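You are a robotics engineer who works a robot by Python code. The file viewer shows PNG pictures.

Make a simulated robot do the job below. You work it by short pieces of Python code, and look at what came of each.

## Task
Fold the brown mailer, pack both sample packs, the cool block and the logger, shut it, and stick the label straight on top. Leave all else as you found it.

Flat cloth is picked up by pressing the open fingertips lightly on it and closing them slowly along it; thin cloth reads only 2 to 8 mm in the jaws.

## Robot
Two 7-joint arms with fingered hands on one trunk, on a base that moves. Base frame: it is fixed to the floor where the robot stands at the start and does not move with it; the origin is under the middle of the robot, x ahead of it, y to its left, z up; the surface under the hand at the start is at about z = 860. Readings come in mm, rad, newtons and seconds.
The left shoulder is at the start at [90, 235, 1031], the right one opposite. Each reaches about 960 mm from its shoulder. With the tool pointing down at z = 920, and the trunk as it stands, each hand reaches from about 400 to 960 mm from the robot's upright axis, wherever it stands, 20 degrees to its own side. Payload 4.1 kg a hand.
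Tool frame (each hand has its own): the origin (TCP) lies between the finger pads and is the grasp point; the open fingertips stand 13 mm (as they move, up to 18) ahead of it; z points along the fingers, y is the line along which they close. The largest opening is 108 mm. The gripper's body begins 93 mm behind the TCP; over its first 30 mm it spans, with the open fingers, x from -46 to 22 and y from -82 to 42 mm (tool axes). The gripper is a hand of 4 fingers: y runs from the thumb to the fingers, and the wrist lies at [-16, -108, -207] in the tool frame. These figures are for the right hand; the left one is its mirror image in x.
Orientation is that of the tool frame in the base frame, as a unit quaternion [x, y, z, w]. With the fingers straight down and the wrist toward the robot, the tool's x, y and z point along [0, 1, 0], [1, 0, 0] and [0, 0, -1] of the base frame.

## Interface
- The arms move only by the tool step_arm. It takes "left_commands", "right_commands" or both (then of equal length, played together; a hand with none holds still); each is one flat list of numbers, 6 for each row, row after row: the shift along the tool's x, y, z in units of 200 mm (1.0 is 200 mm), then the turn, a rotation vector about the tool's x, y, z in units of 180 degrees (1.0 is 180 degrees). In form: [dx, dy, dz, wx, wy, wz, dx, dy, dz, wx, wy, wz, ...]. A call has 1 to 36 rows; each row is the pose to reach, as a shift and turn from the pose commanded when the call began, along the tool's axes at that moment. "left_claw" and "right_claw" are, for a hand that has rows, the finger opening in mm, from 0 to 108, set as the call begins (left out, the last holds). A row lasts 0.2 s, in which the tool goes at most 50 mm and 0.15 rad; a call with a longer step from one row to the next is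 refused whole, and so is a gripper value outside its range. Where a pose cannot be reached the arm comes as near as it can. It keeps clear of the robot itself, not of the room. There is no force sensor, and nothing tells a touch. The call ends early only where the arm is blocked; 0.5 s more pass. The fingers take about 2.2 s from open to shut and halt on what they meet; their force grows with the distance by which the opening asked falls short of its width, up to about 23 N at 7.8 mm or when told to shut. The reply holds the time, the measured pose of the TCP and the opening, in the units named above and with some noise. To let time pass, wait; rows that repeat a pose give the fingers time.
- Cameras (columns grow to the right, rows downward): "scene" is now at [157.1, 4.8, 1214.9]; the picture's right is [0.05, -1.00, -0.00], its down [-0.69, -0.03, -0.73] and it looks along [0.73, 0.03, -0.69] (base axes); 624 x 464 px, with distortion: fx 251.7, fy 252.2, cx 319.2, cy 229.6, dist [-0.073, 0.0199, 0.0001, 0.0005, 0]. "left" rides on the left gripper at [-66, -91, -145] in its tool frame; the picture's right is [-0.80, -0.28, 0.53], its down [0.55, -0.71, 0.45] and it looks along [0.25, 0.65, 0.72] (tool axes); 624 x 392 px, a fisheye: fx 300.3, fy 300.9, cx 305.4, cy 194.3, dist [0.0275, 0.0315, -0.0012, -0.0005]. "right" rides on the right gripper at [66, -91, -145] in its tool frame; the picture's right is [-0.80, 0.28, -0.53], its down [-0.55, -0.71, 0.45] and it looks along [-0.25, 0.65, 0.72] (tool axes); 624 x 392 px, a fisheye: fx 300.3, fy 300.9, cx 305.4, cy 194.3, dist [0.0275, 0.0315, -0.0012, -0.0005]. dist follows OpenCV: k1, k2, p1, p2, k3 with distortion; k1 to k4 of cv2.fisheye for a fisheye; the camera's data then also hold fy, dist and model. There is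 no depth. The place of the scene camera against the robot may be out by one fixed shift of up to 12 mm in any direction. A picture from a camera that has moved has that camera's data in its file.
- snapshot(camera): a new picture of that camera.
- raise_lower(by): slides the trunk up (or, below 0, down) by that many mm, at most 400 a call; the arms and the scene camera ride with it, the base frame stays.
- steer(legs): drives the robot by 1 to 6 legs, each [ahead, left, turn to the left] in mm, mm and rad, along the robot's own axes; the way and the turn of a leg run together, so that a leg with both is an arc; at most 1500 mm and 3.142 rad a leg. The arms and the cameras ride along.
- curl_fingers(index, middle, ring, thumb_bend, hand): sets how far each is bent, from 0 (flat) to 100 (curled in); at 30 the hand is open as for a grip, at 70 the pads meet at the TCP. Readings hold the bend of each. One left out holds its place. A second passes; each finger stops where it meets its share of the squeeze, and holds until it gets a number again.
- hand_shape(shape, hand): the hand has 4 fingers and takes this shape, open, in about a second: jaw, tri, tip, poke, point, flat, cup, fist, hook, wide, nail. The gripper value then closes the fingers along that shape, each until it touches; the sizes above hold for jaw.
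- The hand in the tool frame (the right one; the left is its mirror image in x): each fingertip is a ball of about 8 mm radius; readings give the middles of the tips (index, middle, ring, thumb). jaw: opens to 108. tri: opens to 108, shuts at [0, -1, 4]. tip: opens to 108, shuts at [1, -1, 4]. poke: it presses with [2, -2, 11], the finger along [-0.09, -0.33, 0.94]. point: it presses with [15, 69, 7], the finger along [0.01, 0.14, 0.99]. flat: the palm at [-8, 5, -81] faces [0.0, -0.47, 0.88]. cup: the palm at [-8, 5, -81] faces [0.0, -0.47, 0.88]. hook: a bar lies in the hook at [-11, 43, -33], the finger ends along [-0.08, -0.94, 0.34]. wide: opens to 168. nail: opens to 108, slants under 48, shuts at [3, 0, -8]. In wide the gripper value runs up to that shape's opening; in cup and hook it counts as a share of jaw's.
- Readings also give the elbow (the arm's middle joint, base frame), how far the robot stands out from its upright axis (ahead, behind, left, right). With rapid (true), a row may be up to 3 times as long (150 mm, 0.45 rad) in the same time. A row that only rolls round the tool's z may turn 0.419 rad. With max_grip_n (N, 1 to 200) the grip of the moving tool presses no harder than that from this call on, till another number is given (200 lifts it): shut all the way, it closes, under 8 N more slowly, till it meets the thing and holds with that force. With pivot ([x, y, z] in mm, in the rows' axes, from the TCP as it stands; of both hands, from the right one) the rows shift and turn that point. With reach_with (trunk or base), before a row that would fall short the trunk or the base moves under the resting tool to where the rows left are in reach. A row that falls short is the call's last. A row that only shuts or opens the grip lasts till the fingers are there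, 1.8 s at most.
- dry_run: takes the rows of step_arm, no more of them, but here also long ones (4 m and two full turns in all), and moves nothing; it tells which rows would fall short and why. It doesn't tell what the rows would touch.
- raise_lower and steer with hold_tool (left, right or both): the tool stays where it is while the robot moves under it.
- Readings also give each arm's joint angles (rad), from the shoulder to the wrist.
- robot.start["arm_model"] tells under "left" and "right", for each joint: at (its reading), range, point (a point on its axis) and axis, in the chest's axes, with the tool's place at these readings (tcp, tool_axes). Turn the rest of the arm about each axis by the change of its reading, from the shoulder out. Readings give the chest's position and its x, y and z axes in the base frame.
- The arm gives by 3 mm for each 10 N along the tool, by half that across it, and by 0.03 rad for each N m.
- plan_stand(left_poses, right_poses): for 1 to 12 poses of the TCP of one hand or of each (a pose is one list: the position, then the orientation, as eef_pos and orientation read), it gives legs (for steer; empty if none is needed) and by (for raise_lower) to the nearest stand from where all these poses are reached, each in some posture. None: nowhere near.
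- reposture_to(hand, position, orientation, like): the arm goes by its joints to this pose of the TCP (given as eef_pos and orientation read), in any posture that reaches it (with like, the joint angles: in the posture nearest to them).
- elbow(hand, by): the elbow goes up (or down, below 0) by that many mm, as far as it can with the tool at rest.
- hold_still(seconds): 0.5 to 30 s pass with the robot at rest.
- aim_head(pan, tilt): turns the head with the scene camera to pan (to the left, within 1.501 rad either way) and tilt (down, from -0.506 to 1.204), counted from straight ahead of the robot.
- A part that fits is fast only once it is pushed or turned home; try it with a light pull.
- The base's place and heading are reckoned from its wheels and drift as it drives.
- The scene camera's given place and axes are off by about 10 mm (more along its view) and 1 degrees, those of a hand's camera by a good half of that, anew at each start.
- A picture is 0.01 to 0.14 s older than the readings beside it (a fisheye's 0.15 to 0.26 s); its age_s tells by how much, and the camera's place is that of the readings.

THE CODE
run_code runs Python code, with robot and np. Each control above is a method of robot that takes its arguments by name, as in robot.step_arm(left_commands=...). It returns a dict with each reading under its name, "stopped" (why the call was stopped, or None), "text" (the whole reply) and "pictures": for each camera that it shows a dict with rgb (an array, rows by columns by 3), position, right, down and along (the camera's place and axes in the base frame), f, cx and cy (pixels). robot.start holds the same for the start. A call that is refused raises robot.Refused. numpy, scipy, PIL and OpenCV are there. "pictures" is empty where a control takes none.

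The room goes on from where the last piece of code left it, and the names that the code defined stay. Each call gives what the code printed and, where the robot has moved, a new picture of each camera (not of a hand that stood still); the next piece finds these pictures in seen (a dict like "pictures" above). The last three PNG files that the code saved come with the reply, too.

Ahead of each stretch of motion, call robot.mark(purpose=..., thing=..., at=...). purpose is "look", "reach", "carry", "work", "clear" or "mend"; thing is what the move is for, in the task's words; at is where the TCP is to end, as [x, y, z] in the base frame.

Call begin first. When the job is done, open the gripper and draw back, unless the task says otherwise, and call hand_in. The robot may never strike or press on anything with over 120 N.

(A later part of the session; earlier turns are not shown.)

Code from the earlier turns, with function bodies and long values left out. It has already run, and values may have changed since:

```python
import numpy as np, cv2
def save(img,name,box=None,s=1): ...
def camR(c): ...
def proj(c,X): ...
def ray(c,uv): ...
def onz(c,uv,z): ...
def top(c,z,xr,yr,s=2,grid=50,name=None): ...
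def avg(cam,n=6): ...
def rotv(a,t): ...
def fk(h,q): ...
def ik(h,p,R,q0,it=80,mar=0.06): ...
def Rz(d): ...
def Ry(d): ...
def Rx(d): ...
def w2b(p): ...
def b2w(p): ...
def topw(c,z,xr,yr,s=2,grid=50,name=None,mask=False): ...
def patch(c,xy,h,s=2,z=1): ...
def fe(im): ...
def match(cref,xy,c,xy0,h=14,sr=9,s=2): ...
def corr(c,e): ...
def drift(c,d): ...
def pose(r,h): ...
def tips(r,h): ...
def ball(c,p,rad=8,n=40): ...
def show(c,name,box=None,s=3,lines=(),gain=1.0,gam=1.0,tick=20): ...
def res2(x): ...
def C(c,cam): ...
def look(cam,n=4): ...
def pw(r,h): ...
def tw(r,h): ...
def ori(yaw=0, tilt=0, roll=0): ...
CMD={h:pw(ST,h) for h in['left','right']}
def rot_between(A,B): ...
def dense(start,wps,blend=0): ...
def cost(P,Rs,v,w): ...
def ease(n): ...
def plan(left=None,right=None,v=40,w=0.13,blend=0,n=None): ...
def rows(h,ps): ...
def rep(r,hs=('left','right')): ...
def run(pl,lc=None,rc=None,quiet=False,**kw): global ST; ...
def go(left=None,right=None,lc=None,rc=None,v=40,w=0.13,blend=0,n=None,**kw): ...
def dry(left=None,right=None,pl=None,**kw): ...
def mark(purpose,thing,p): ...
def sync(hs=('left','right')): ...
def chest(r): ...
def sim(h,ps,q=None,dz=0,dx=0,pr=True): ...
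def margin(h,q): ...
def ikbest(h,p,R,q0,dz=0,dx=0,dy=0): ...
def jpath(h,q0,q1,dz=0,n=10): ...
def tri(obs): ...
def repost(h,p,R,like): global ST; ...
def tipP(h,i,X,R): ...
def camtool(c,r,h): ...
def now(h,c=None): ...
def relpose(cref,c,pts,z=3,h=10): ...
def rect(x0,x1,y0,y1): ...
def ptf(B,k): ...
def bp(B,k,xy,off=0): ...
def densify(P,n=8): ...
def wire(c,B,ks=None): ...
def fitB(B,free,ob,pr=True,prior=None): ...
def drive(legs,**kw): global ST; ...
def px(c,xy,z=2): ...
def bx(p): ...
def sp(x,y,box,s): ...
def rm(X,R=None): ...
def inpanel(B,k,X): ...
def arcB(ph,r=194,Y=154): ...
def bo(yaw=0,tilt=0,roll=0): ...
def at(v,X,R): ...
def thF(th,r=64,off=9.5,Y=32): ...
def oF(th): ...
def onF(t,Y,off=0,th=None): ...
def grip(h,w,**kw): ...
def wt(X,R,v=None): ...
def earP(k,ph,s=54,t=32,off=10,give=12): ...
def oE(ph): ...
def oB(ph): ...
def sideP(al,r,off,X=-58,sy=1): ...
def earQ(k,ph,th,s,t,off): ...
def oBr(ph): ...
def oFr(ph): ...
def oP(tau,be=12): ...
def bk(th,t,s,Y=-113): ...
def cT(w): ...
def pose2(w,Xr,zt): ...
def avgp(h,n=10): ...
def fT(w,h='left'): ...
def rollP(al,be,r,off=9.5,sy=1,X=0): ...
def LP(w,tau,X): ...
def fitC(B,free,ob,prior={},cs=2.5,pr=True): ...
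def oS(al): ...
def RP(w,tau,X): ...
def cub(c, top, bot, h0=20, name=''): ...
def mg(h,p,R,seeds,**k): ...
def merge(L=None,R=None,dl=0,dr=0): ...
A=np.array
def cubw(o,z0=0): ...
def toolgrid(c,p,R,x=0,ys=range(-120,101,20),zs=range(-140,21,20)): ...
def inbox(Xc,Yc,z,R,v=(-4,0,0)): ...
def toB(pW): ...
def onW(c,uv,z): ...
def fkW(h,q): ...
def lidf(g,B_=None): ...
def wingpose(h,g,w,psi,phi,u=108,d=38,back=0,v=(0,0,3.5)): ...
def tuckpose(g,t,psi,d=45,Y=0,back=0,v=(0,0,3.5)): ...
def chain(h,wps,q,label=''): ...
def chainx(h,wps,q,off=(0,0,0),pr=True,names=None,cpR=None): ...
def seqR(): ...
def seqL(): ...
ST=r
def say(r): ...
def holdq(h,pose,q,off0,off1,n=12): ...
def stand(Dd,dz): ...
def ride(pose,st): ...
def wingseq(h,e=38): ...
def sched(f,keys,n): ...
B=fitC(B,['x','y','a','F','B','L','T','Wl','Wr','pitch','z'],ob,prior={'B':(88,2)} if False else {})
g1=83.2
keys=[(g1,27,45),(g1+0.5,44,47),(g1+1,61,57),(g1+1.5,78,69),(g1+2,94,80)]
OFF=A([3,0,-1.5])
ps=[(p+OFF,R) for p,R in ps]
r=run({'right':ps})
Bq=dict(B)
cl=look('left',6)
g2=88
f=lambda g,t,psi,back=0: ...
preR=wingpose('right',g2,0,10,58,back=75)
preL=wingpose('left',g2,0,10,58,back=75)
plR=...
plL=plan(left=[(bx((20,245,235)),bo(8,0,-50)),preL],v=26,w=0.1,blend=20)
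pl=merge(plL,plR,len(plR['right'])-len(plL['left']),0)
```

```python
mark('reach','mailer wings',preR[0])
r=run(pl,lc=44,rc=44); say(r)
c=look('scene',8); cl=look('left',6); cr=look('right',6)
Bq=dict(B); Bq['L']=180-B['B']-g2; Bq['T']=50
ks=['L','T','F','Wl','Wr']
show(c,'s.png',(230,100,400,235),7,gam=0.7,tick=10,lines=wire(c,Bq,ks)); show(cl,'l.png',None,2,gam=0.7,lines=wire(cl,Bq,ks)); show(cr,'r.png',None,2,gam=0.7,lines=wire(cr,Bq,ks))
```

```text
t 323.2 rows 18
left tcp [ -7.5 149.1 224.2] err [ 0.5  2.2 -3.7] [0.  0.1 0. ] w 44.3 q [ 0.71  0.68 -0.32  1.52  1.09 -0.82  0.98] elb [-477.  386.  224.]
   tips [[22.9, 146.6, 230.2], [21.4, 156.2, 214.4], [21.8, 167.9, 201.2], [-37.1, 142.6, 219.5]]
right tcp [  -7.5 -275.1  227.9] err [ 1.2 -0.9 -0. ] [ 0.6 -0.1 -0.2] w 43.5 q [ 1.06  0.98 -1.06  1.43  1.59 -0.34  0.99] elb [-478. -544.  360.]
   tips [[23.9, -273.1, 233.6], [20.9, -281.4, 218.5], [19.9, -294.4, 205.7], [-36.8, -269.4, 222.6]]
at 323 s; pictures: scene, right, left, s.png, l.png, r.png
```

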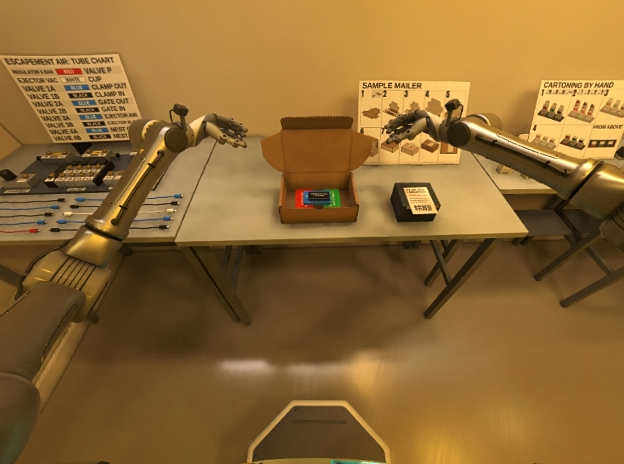

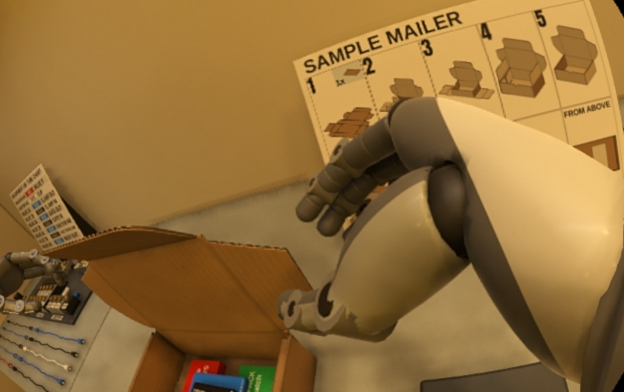

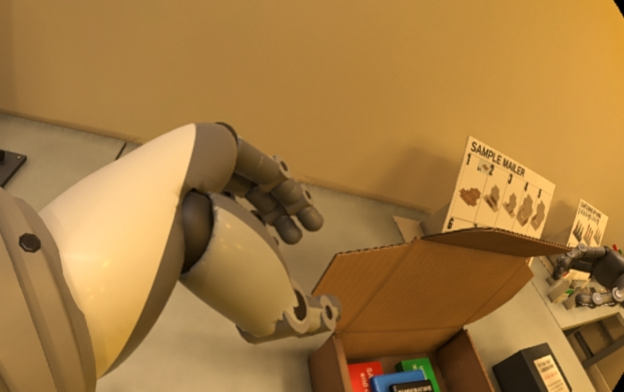

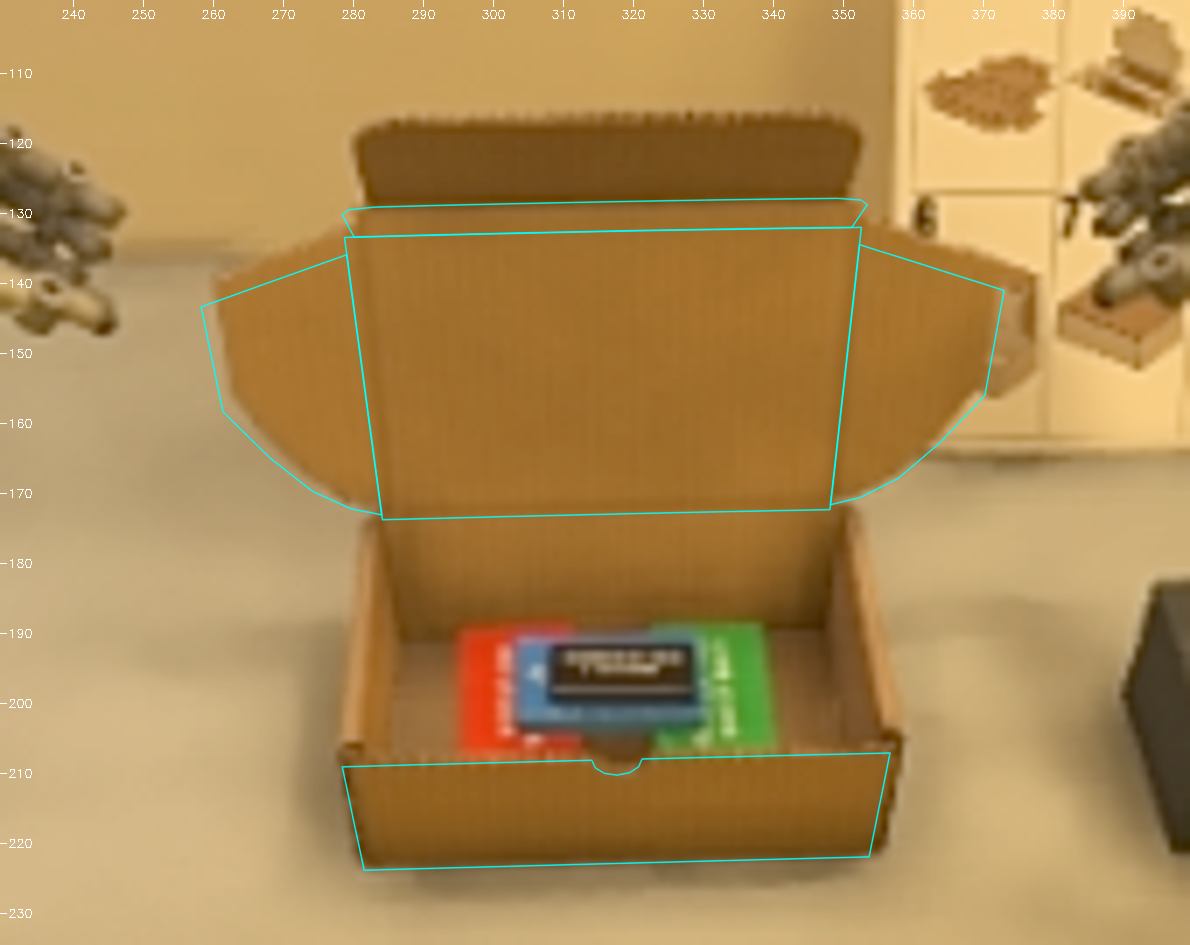

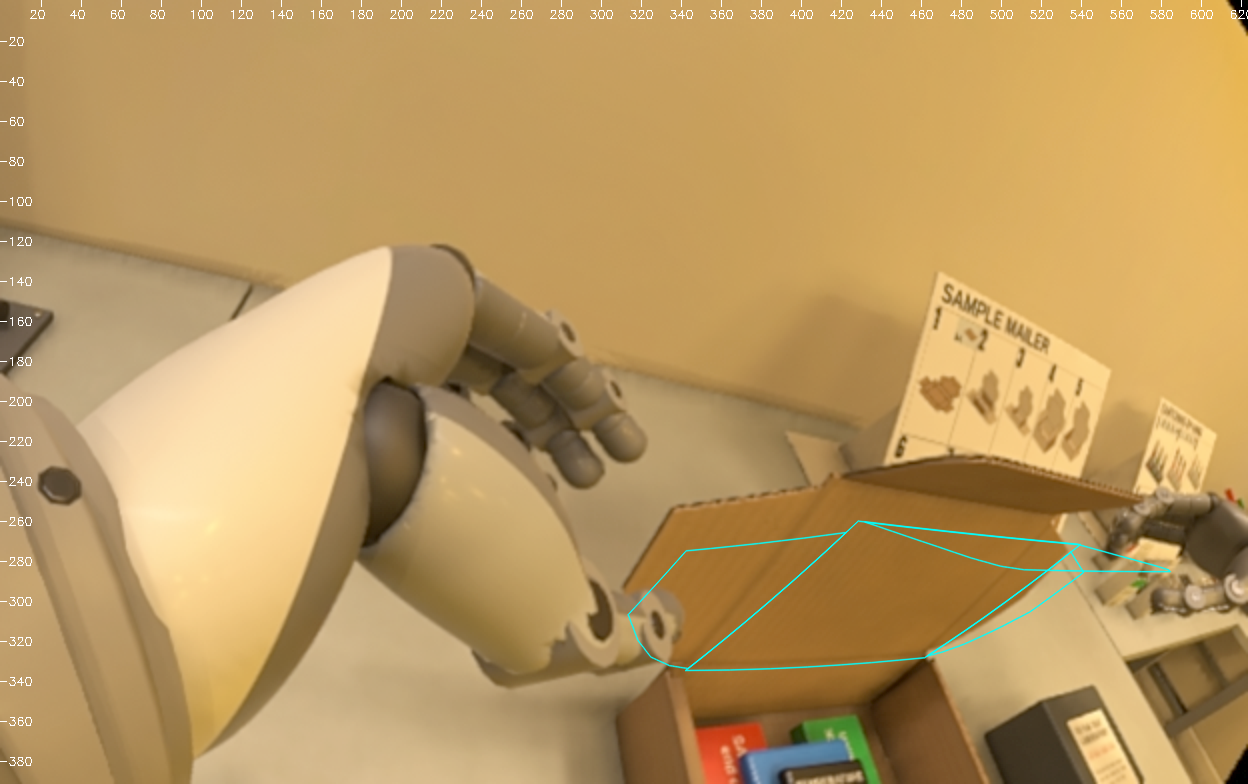

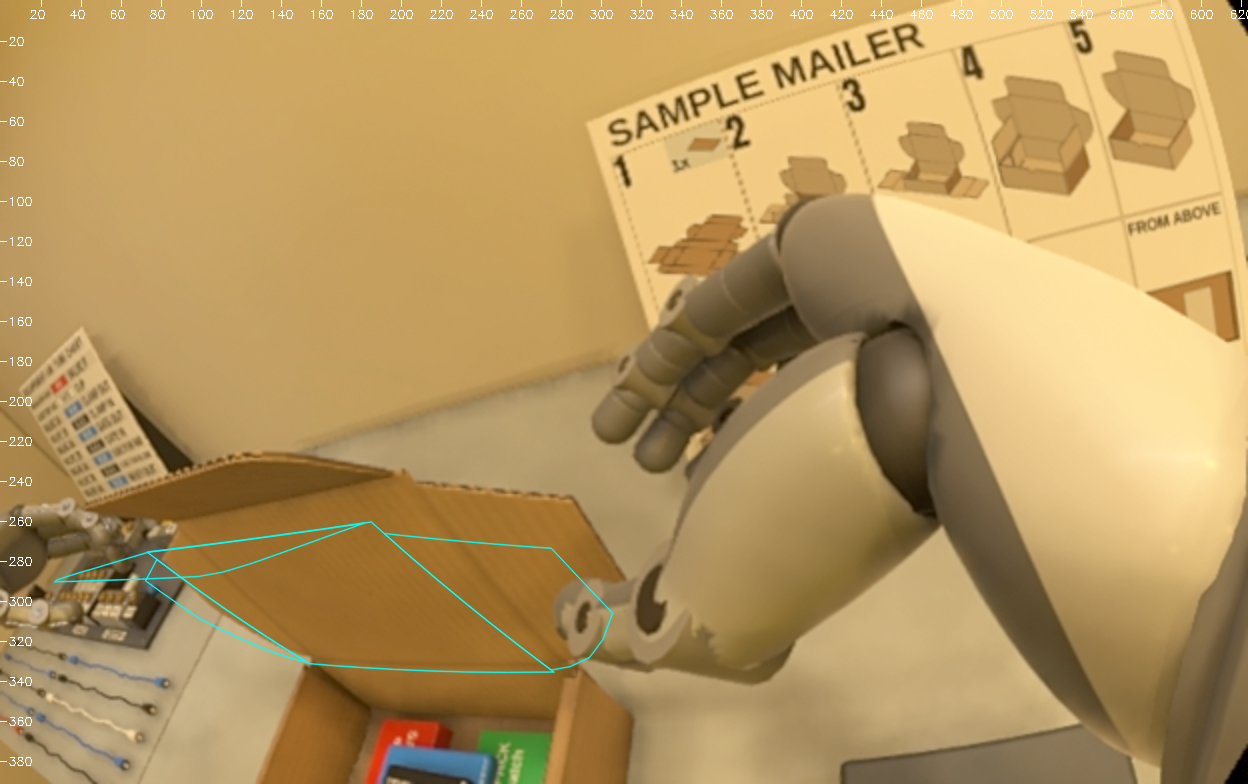

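```python
show(cl,'l.png',(295,215,595,392),4,gam=0.6,tick=10); show(cr,'r.png',(30,215,330,392),4,gam=0.6,tick=10); show(c,'s.png',(250,108,385,232),8,gam=0.7,tick=10)
```

```text
at 323 s; pictures: l.png, r.png, s.png
```

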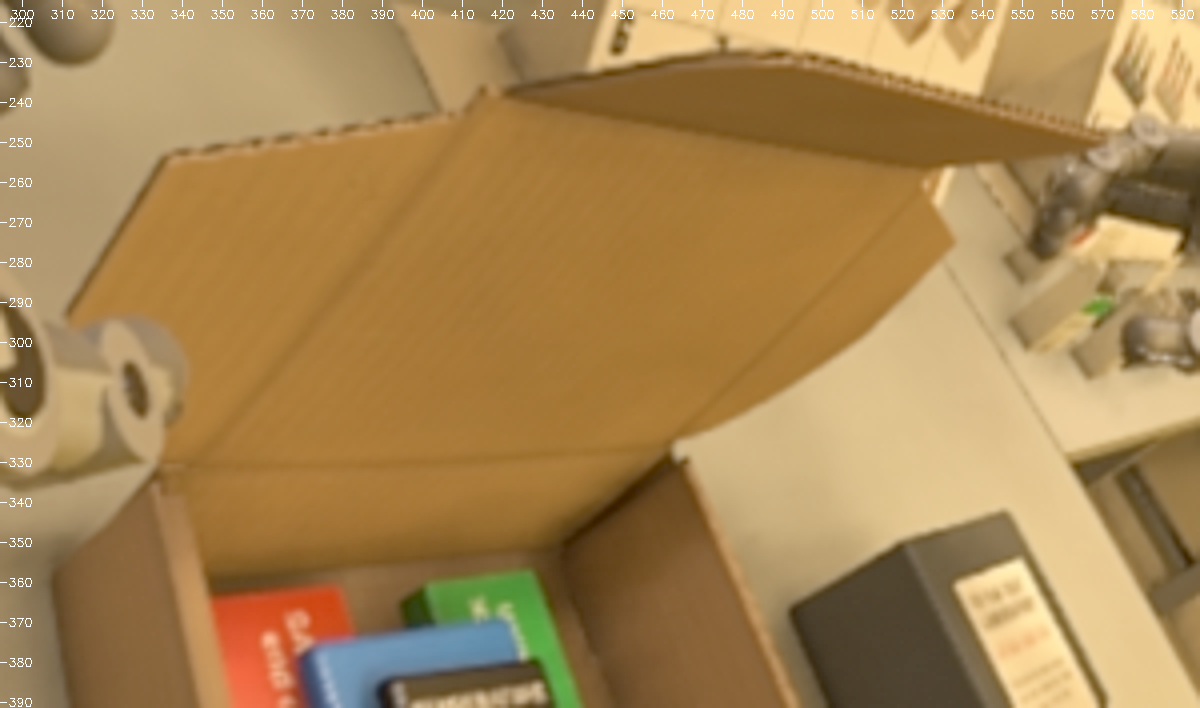

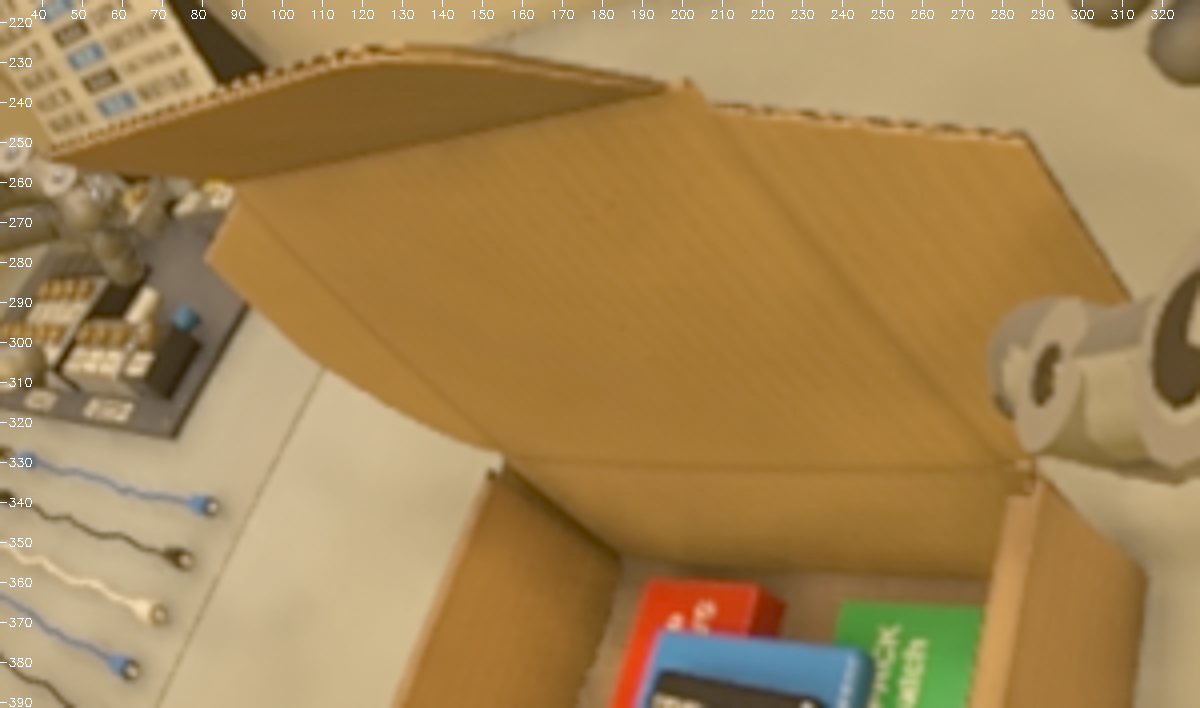

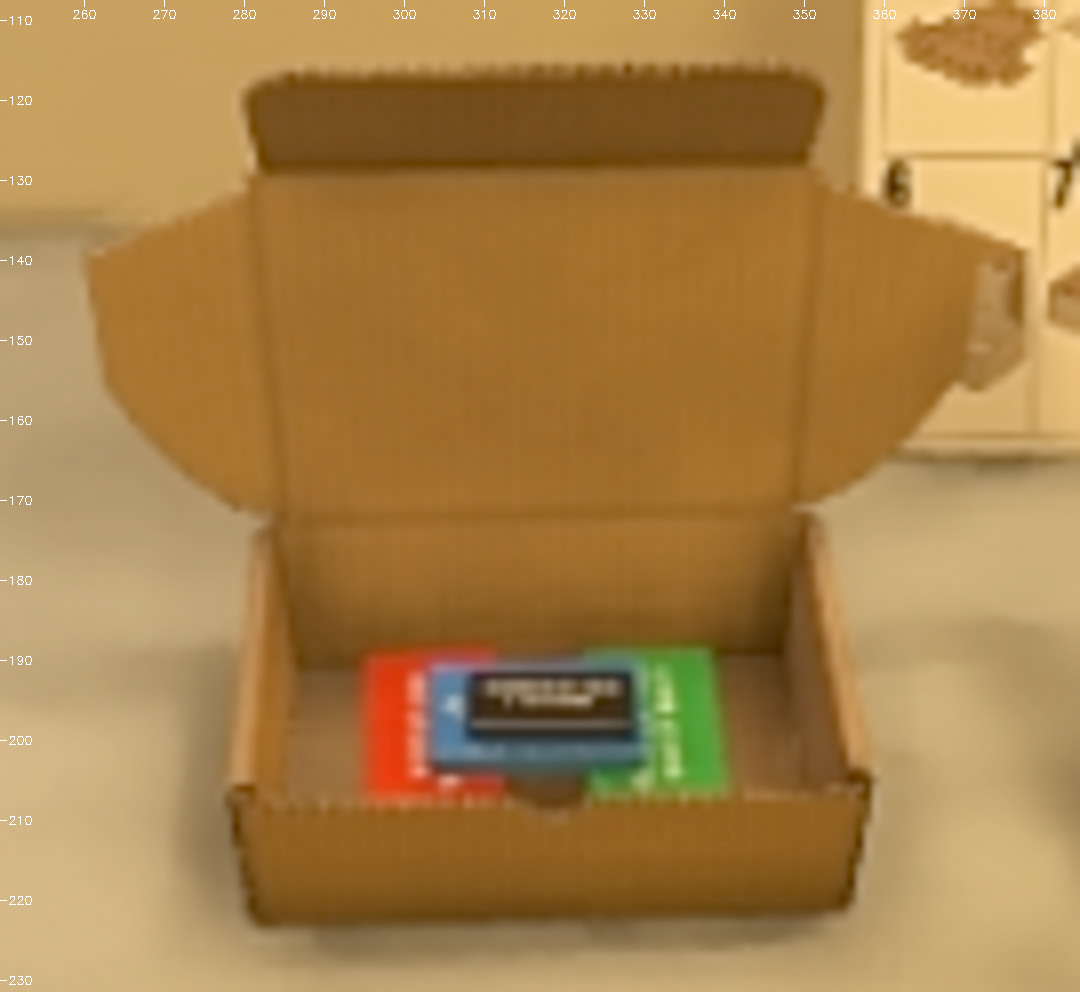

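```python
ob=[(c,'base',(-79,119),(281,222.7)),(c,'base',(-79,-119),(355.7,220.7)),(c,'L',(303,107),(280.5,129.2)),(c,'L',(303,-107),(352,128)),(c,'L',(154,107),(284.6,172.4)),(c,'L',(154,-107),(348.8,171.2)),(c,'Wl',(272,172),(259.7,139.4)),(c,'F',(-152.5,114.7),(278.8,208)),(c,'F',(-152.5,-114.7),(357.5,206.3)),(c,'T',(370,0),(316.2,116.3)),(c,'base',(76,110.7),(286.5,191)),(c,'base',(76,-110.7),(347.4,189.5)),
(cl,'L',(303,107),(416,236.5)),(cl,'Wl',(272,172),(336,252.5)),(cl,'L',(154,107),(342,331.5)),(cl,'L',(154,-107),(461.5,326.5)),(cl,'Wr',(272,-172),(533.5,275)),(cl,'L',(303,-107),(528,256.5)),(cl,'base',(79,119),(307.5,359)),(cl,'base',(76,-110.7),(435,352)),
(cr,'L',(303,-107),(201,234.5)),(cr,'Wr',(272,-172),(286,247.7)),(cr,'L',(154,-107),(279,331)),(cr,'L',(154,107),(156.5,328.5)),(cr,'Wl',(272,172),(80.5,279.3)),(cr,'L',(303,107),(87,260)),(cr,'base',(79,-119),(316,358)),(cr,'base',(76,110.7),(184.5,354.5))]
B.update(L=-6,T=42)
B=fitC(B,['x','y','a','F','B','L','T','Wl','Wr'],ob)
g0=180-B['B']-B['L']; print(g0,lidf(g0)[0])
for h,cc,uv in [('left',cl,(336,252.5)),('right',cr,(286,247.7))]:
    k='Wl' if h=='left' else 'Wr'; s=1 if h=='left' else -1
    print(h,np.ravel(bp(B,k,(272,172*s))).round(1),np.ravel(proj(cc,w2b(np.ravel(bp(B,k,(272,172*s)))))).round(1),uv)
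def wingkeys(h): return [wingpose(h,g0,0,10,58),wingpose(h,g0-2,45,48,58),wingpose(h,g0-6,93,64,56),wingpose(h,66,93,64,47),wingpose(h,45,93,64,38),wingpose(h,45,93,64,38,back=70)]
for h in ('left','right'): chainx(h,[CMD[h]]+wingkeys(h),ST[h+'_joint angles'])
```

```text
{'x': -70.1, 'y': -65.3, 'a': -0.0, 'F': 85.5, 'B': 84.7, 'L': -1.5, 'T': 42.7, 'Wl': -0.3, 'Wr': -1.6} z 1.8 cam [('scene', array([-2.8,  0.3,  0.3])), ('left', array([ 1.8, -1.5, -0.7])), ('right', array([ 0.6,  1.1, -0.1]))] res [-0.2  1.4 -0.   1.4 -0.3 -0.6 -0.1 -0.8  0.3 -0.  -0.4 -0.3  0.4 -0.3  0.4  0.2 -0.3 -0.1  0.2 -0.  -0.6  0.2  0.4  0.2  0.5  0.   0.8  0.9 -0.   0.3 -0.4 -0.4 -0.6
 -1.4  0.4 -0.4 -0.7  0.  -2.5 -0.1 -0.  -0.  -0.8  0.6  0.6  0.4  0.1  0.1  1.  -1.7 -1.  -1.2 -0.2  0.4  1.9 -0.3]
96.75591387136673 [ 13.97 -65.42  78.47]
left [ 28.3 106.6 195.6] [337.5 252.4] (336, 252.5)
right [  29.5 -237.4  195.4] [284.2 248. ] (286, 247.7)
1 [ 26.  82. 188.] [ 0.86  0.55 -0.42  1.27  1.07 -0.86  1.02] mar 0.95 err 0.0 elb [-428.  323.  236.] wr [-100.  245.  299.]
2 [ -6.  70. 190.] [ 0.68  0.3  -0.42  1.57 -0.05 -1.17  1.9 ] mar 0.7 err 0.2 elb [-474.  252.  150.] wr [-206.  113.  303.]
3 [-25.  41. 189.] [ 0.69  0.14 -0.49  1.51 -0.42 -1.36  2.14] mar 0.54 err 0.0 elb [-479.  191.  139.] wr [-234.   23.  294.]
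4 [-68.  41. 163.] [ 0.5   0.18 -0.62  1.53 -0.82 -1.16  2.44] mar 0.55 err 0.0 elb [-538.  219.   95.] wr [-297.   15.  202.]
5 [-92.  41. 129.] [ 0.43  0.2  -0.7   1.38 -1.21 -1.12  2.83] mar 0.18 err 0.0 elb [-564.  232.   82.] wr [-323.    5.  114.]
6 [-159.   60.  140.] [ 0.28  0.25 -0.72  1.63 -1.22 -1.17  2.72] mar 0.22 err 0.0 elb [-615.  259.   63.] wr [-390.   24.  126.]
1 [  26. -213.  188.] [ 1.16  0.76 -1.1   1.17  1.65 -0.48  0.97] mar 1.13 err 0.1 elb [-427. -470.  348.] wr [-100. -376.  299.]
2 [  -6. -201.  190.] [ 0.9   0.66 -0.95  1.57  0.18 -1.03  2.37] mar 0.63 err 0.2 elb [-462. -461.  253.] wr [-207. -244.  303.]
3 [ -25. -172.  189.] [ 0.9   0.49 -0.98  1.57 -0.05 -1.39  2.57] mar 0.43 err 0.0 elb [-449. -405.  228.] wr [-234. -153.  294.]
4 [ -68. -171.  163.] [ 0.76  0.51 -1.1   1.58 -0.5  -1.35  2.81] mar 0.19 err 0.0 elb [-488. -419.  184.] wr [-297. -145.  202.]
5 [ -93. -171.  129.] [ 0.55  0.36 -0.95  1.39 -1.02 -1.22  2.94] mar 0.06 err 0.0 elb [-547. -382.  116.] wr [-323. -135.  114.]
6 [-159. -190.  140.] [ 0.43  0.44 -0.95  1.65 -1.04 -1.29  2.85] mar 0.09 err 0.0 elb [-592. -417.  102.] wr [-390. -154.  126.]
at 323 s; pictures: none, as the robot has not moved
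```

```python
mark('reach','mailer wings',wingpose('right',g0,0,10,58)[0])
keep=dict(CMD)
r=robot.elbow(hand='right',by=-150); ST=r; say(r); rep(r)
VP=(0,-1,4)
wp={h:[wingpose(h,g0,0,8,58,back=42,v=VP),wingpose(h,g0,0,8,58,v=VP)] for h in ('left','right')}
pl=plan(left=wp['left'],right=wp['right'],v=18,blend=10)
for a,b in zip(pl['left'],pl['right']): print(a[0].round(),b[0].round())
dry(pl=pl)
```

```text
left tcp [ -7.5 149.3 224.1] err [ 0.5  2.4 -3.8] [ 0.1  0.  -0.1] w 44.3 q [ 0.71  0.68 -0.33  1.52  1.09 -0.82  0.98] elb [-474.  386.  224.]
   tips [[22.9, 146.8, 230.1], [21.5, 156.3, 214.3], [21.8, 168.0, 201.2], [-37.1, 142.8, 219.4]]
right tcp [  -7.7 -275.5  227.9] err [ 0.9 -1.3 -0. ] [ 0.5 -0.1 -0.4] w 43.5 q [ 0.77  0.53 -0.16  1.39  1.11 -0.97  0.76] elb [-483. -445.  214.]
   tips [[23.7, -273.6, 233.6], [20.6, -281.8, 218.5], [19.5, -294.9, 205.8], [-37.0, -269.7, 222.6]]
[ -1. 141. 224.] [  -2. -269.  224.]
[ 11. 131. 218.] [  11. -260.  218.]
[ 22. 120. 211.] [  22. -250.  211.]
[ 26. 106. 202.] [  26. -236.  202.]
[ 27.  91. 193.] [  27. -222.  193.]
[ 28.  83. 188.] [  27. -214.  188.]
6 every row is in reach
left fingertips at the last pose, as now bent (base frame): [[622.0, 416.0, 1050.0], [618.0, 425.0, 1034.0], [614.0, 436.0, 1021.0], [563.0, 404.0, 1047.0]]
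right fingertips at the last pose, as now bent (base frame): [[677.0, 129.0, 1050.0], [674.0, 121.0, 1036.0], [674.0, 107.0, 1023.0], [616.0, 120.0, 1049.0]]
at 325 s; pictures: scene
```

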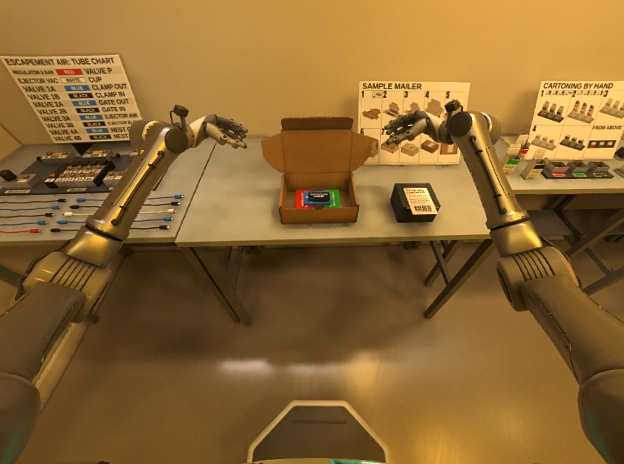

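```python
BI={'left':A([0,-2,3.]),'right':A([-1,1,0.])}
def wp_(h,*a,**k):
    p,R=wingpose(h,*a,v=VP,**k); return p+BI[h],R
pl=plan(left=[wp_('left',g0,0,8,58,back=42),wp_('left',g0,0,8,58)],right=[wp_('right',g0,0,8,58,back=42),wp_('right',g0,0,8,58)],v=18,blend=10)
r=run(pl); say(r)
for h,k in (('left','Wl'),('right','Wr')): print([np.round(inpanel(B,k,t),1).tolist() for t in tw(ST,h)])
c=look('scene'); cl=look('left'); cr=look('right')
show(c,'s.png',(210,95,420,235),5,gam=0.7,tick=10); show(cl,'l.png',(200,120,624,392),3,gam=0.7); show(cr,'r.png',(0,120,424,392),3,gam=0.7)
```

```text
t 327.1 rows 6
left tcp [ 27.7  84.5 189.3] err [ 0.2  3.4 -1.5] [-0.1  0.1  0.1] w 44.3 q [ 0.87  0.56 -0.42  1.26  1.13 -0.87  0.96] elb [-429.  325.  241.]
   tips [[58.6, 81.0, 190.6], [55.1, 90.5, 175.2], [53.8, 102.2, 162.0], [-2.4, 78.9, 189.2]]
right tcp [  27.5 -216.1  190.6] err [ 1.2 -3.2  2.8] [ 0.6 -0.2 -0.2] w 43.5 q [ 0.92  0.43 -0.24  1.11  1.13 -0.99  0.74] elb [-439. -395.  244.]
   tips [[59.3, -212.9, 191.6], [54.4, -221.3, 177.1], [51.9, -234.3, 164.5], [-2.4, -211.5, 189.8]]
[[270.6, 146.6, -30.8], [254.8, 156.1, -29.1], [241.6, 167.8, -29.3], [262.0, 144.1, 29.6]]
[[271.6, -148.3, -30.7], [256.7, -156.6, -27.3], [243.9, -169.6, -26.0], [262.6, -145.3, 30.3]]
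at 327 s; pictures: scene, right, left, s.png, l.png, r.png
```

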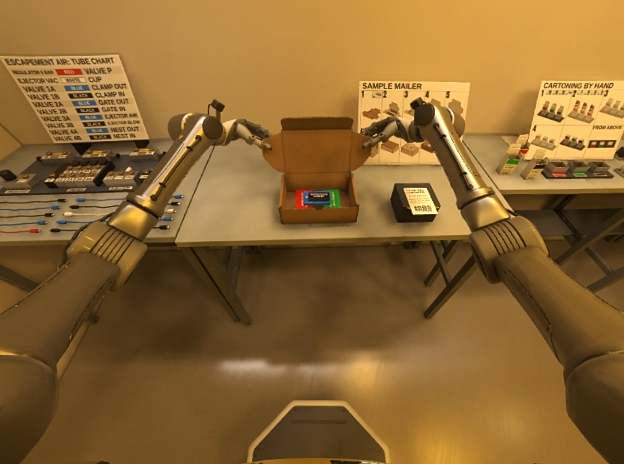

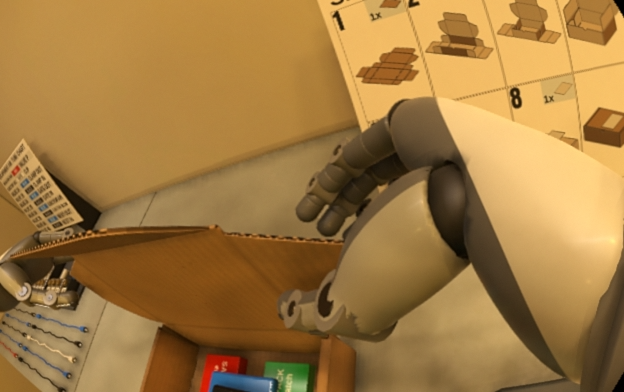

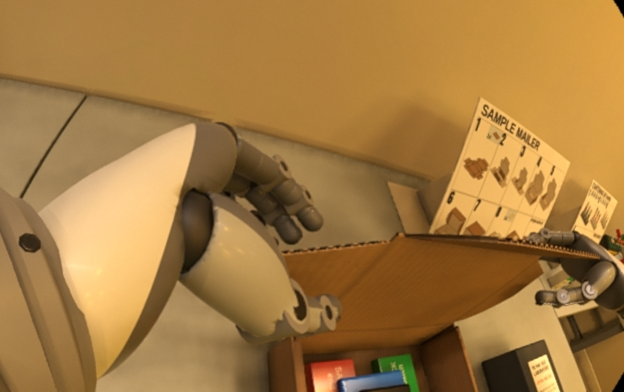

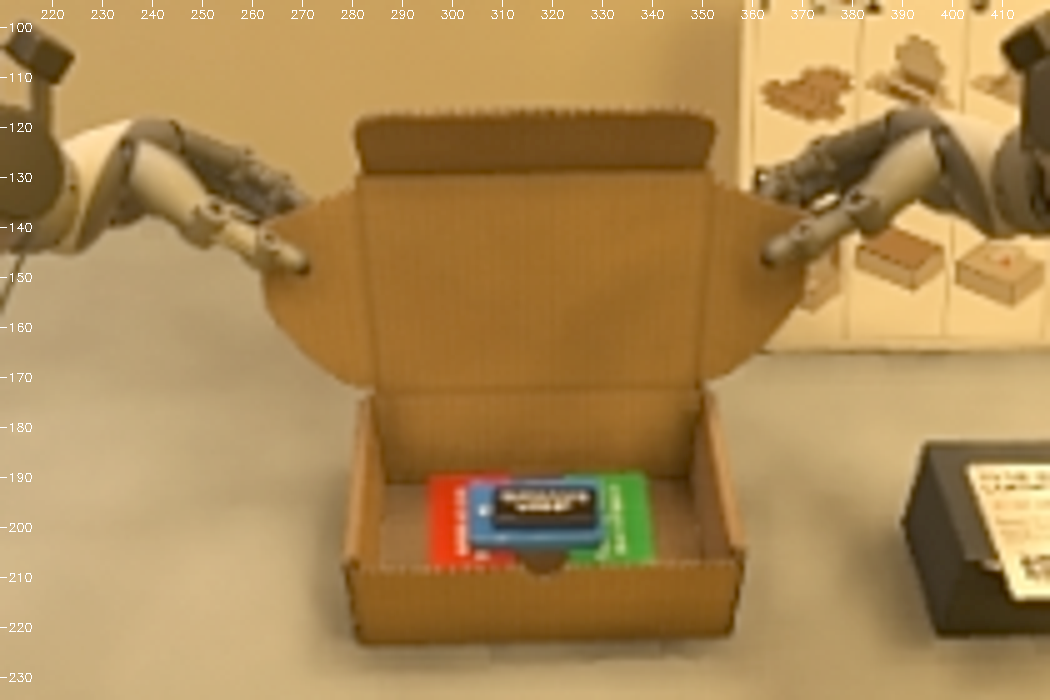

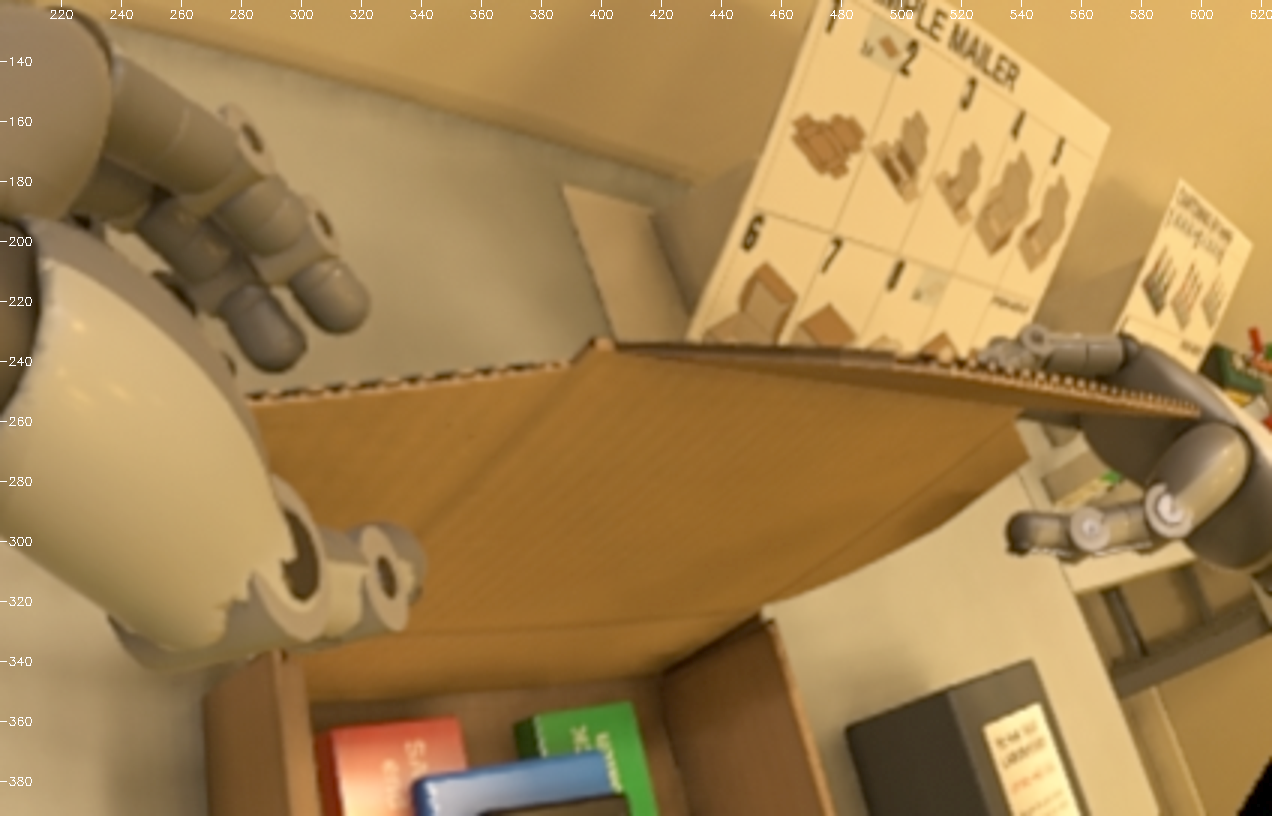

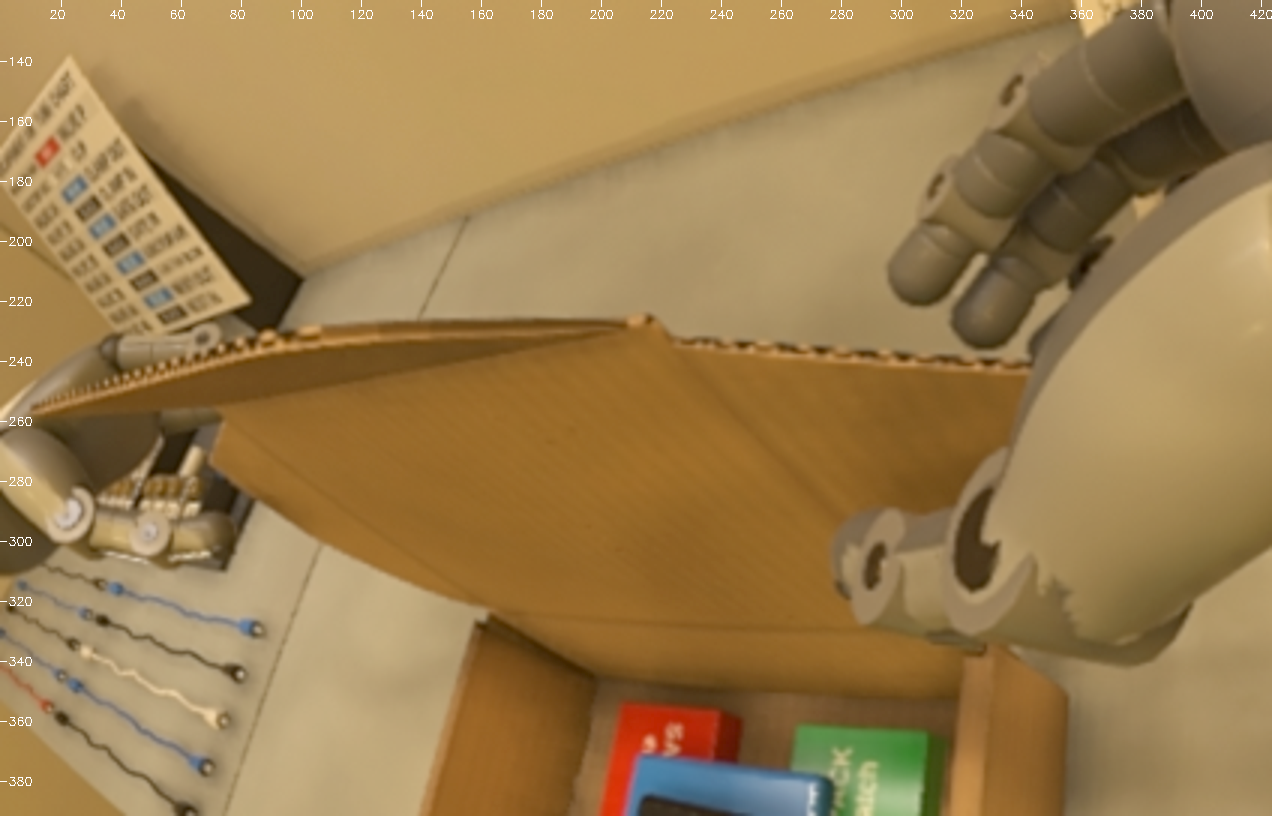

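```python
r=go(left=[CMD['left']],right=[CMD['right']],lc=0,rc=0,n=1,max_grip_n=10); say(r)
print(r['left_fingertips'],r['right_fingertips'])
for h,k in (('left','Wl'),('right','Wr')): print([np.round(inpanel(B,k,t),1).tolist() for t in tw(ST,h)])
c=look('scene'); cl=look('left'); cr=look('right')
show(c,'s.png',(210,95,420,235),5,gam=0.7,tick=10,lines=wire(c,B,ks)); show(cl,'l.png',(200,120,624,392),3,gam=0.7,lines=wire(cl,B,ks)); show(cr,'r.png',(0,120,424,392),3,gam=0.7,lines=wire(cr,B,ks))
```

```text
t 330.2 rows 1
left tcp [ 27.7  84.1 189.3] err [ 0.1  3.  -1.5] [-0.1  0.2 -0. ] w 0.0 q [ 0.87  0.55 -0.42  1.26  1.12 -0.87  0.97] elb [-429.  325.  241.]
   tips [[30.1, 76.2, 195.0], [29.7, 86.5, 178.8], [29.0, 98.8, 165.9], [16.7, 80.5, 189.2]]
right tcp [  27.5 -216.   190.3] err [ 1.2 -3.1  2.5] [ 0.4 -0.2 -0.1] w 1.6 q [ 0.92  0.43 -0.24  1.11  1.13 -0.98  0.74] elb [-439. -395.  244.]
   tips [[33.7, -209.2, 194.2], [31.3, -217.5, 178.4], [30.4, -231.4, 165.8], [18.2, -211.7, 190.8]]
[[-9.3, 0.6, 3.7], [9.7, 3.6, 3.7], [27.0, 6.2, 0.3], [0.1, -11.3, 2.5]] [[7.8, 4.7, 4.0], [-10.1, 5.3, 5.3], [-28.0, 7.8, 0.2], [1.0, -9.8, 2.8]]
[[271.6, 141.6, -2.0], [255.5, 152.0, -3.5], [242.6, 164.2, -4.3], [264.3, 145.8, 10.6]]
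[[271.2, -144.0, -5.1], [255.3, -152.2, -4.4], [242.7, -166.2, -4.6], [266.0, -146.1, 9.9]]
at 330 s; pictures: scene, right, left, s.png, l.png, r.png
```

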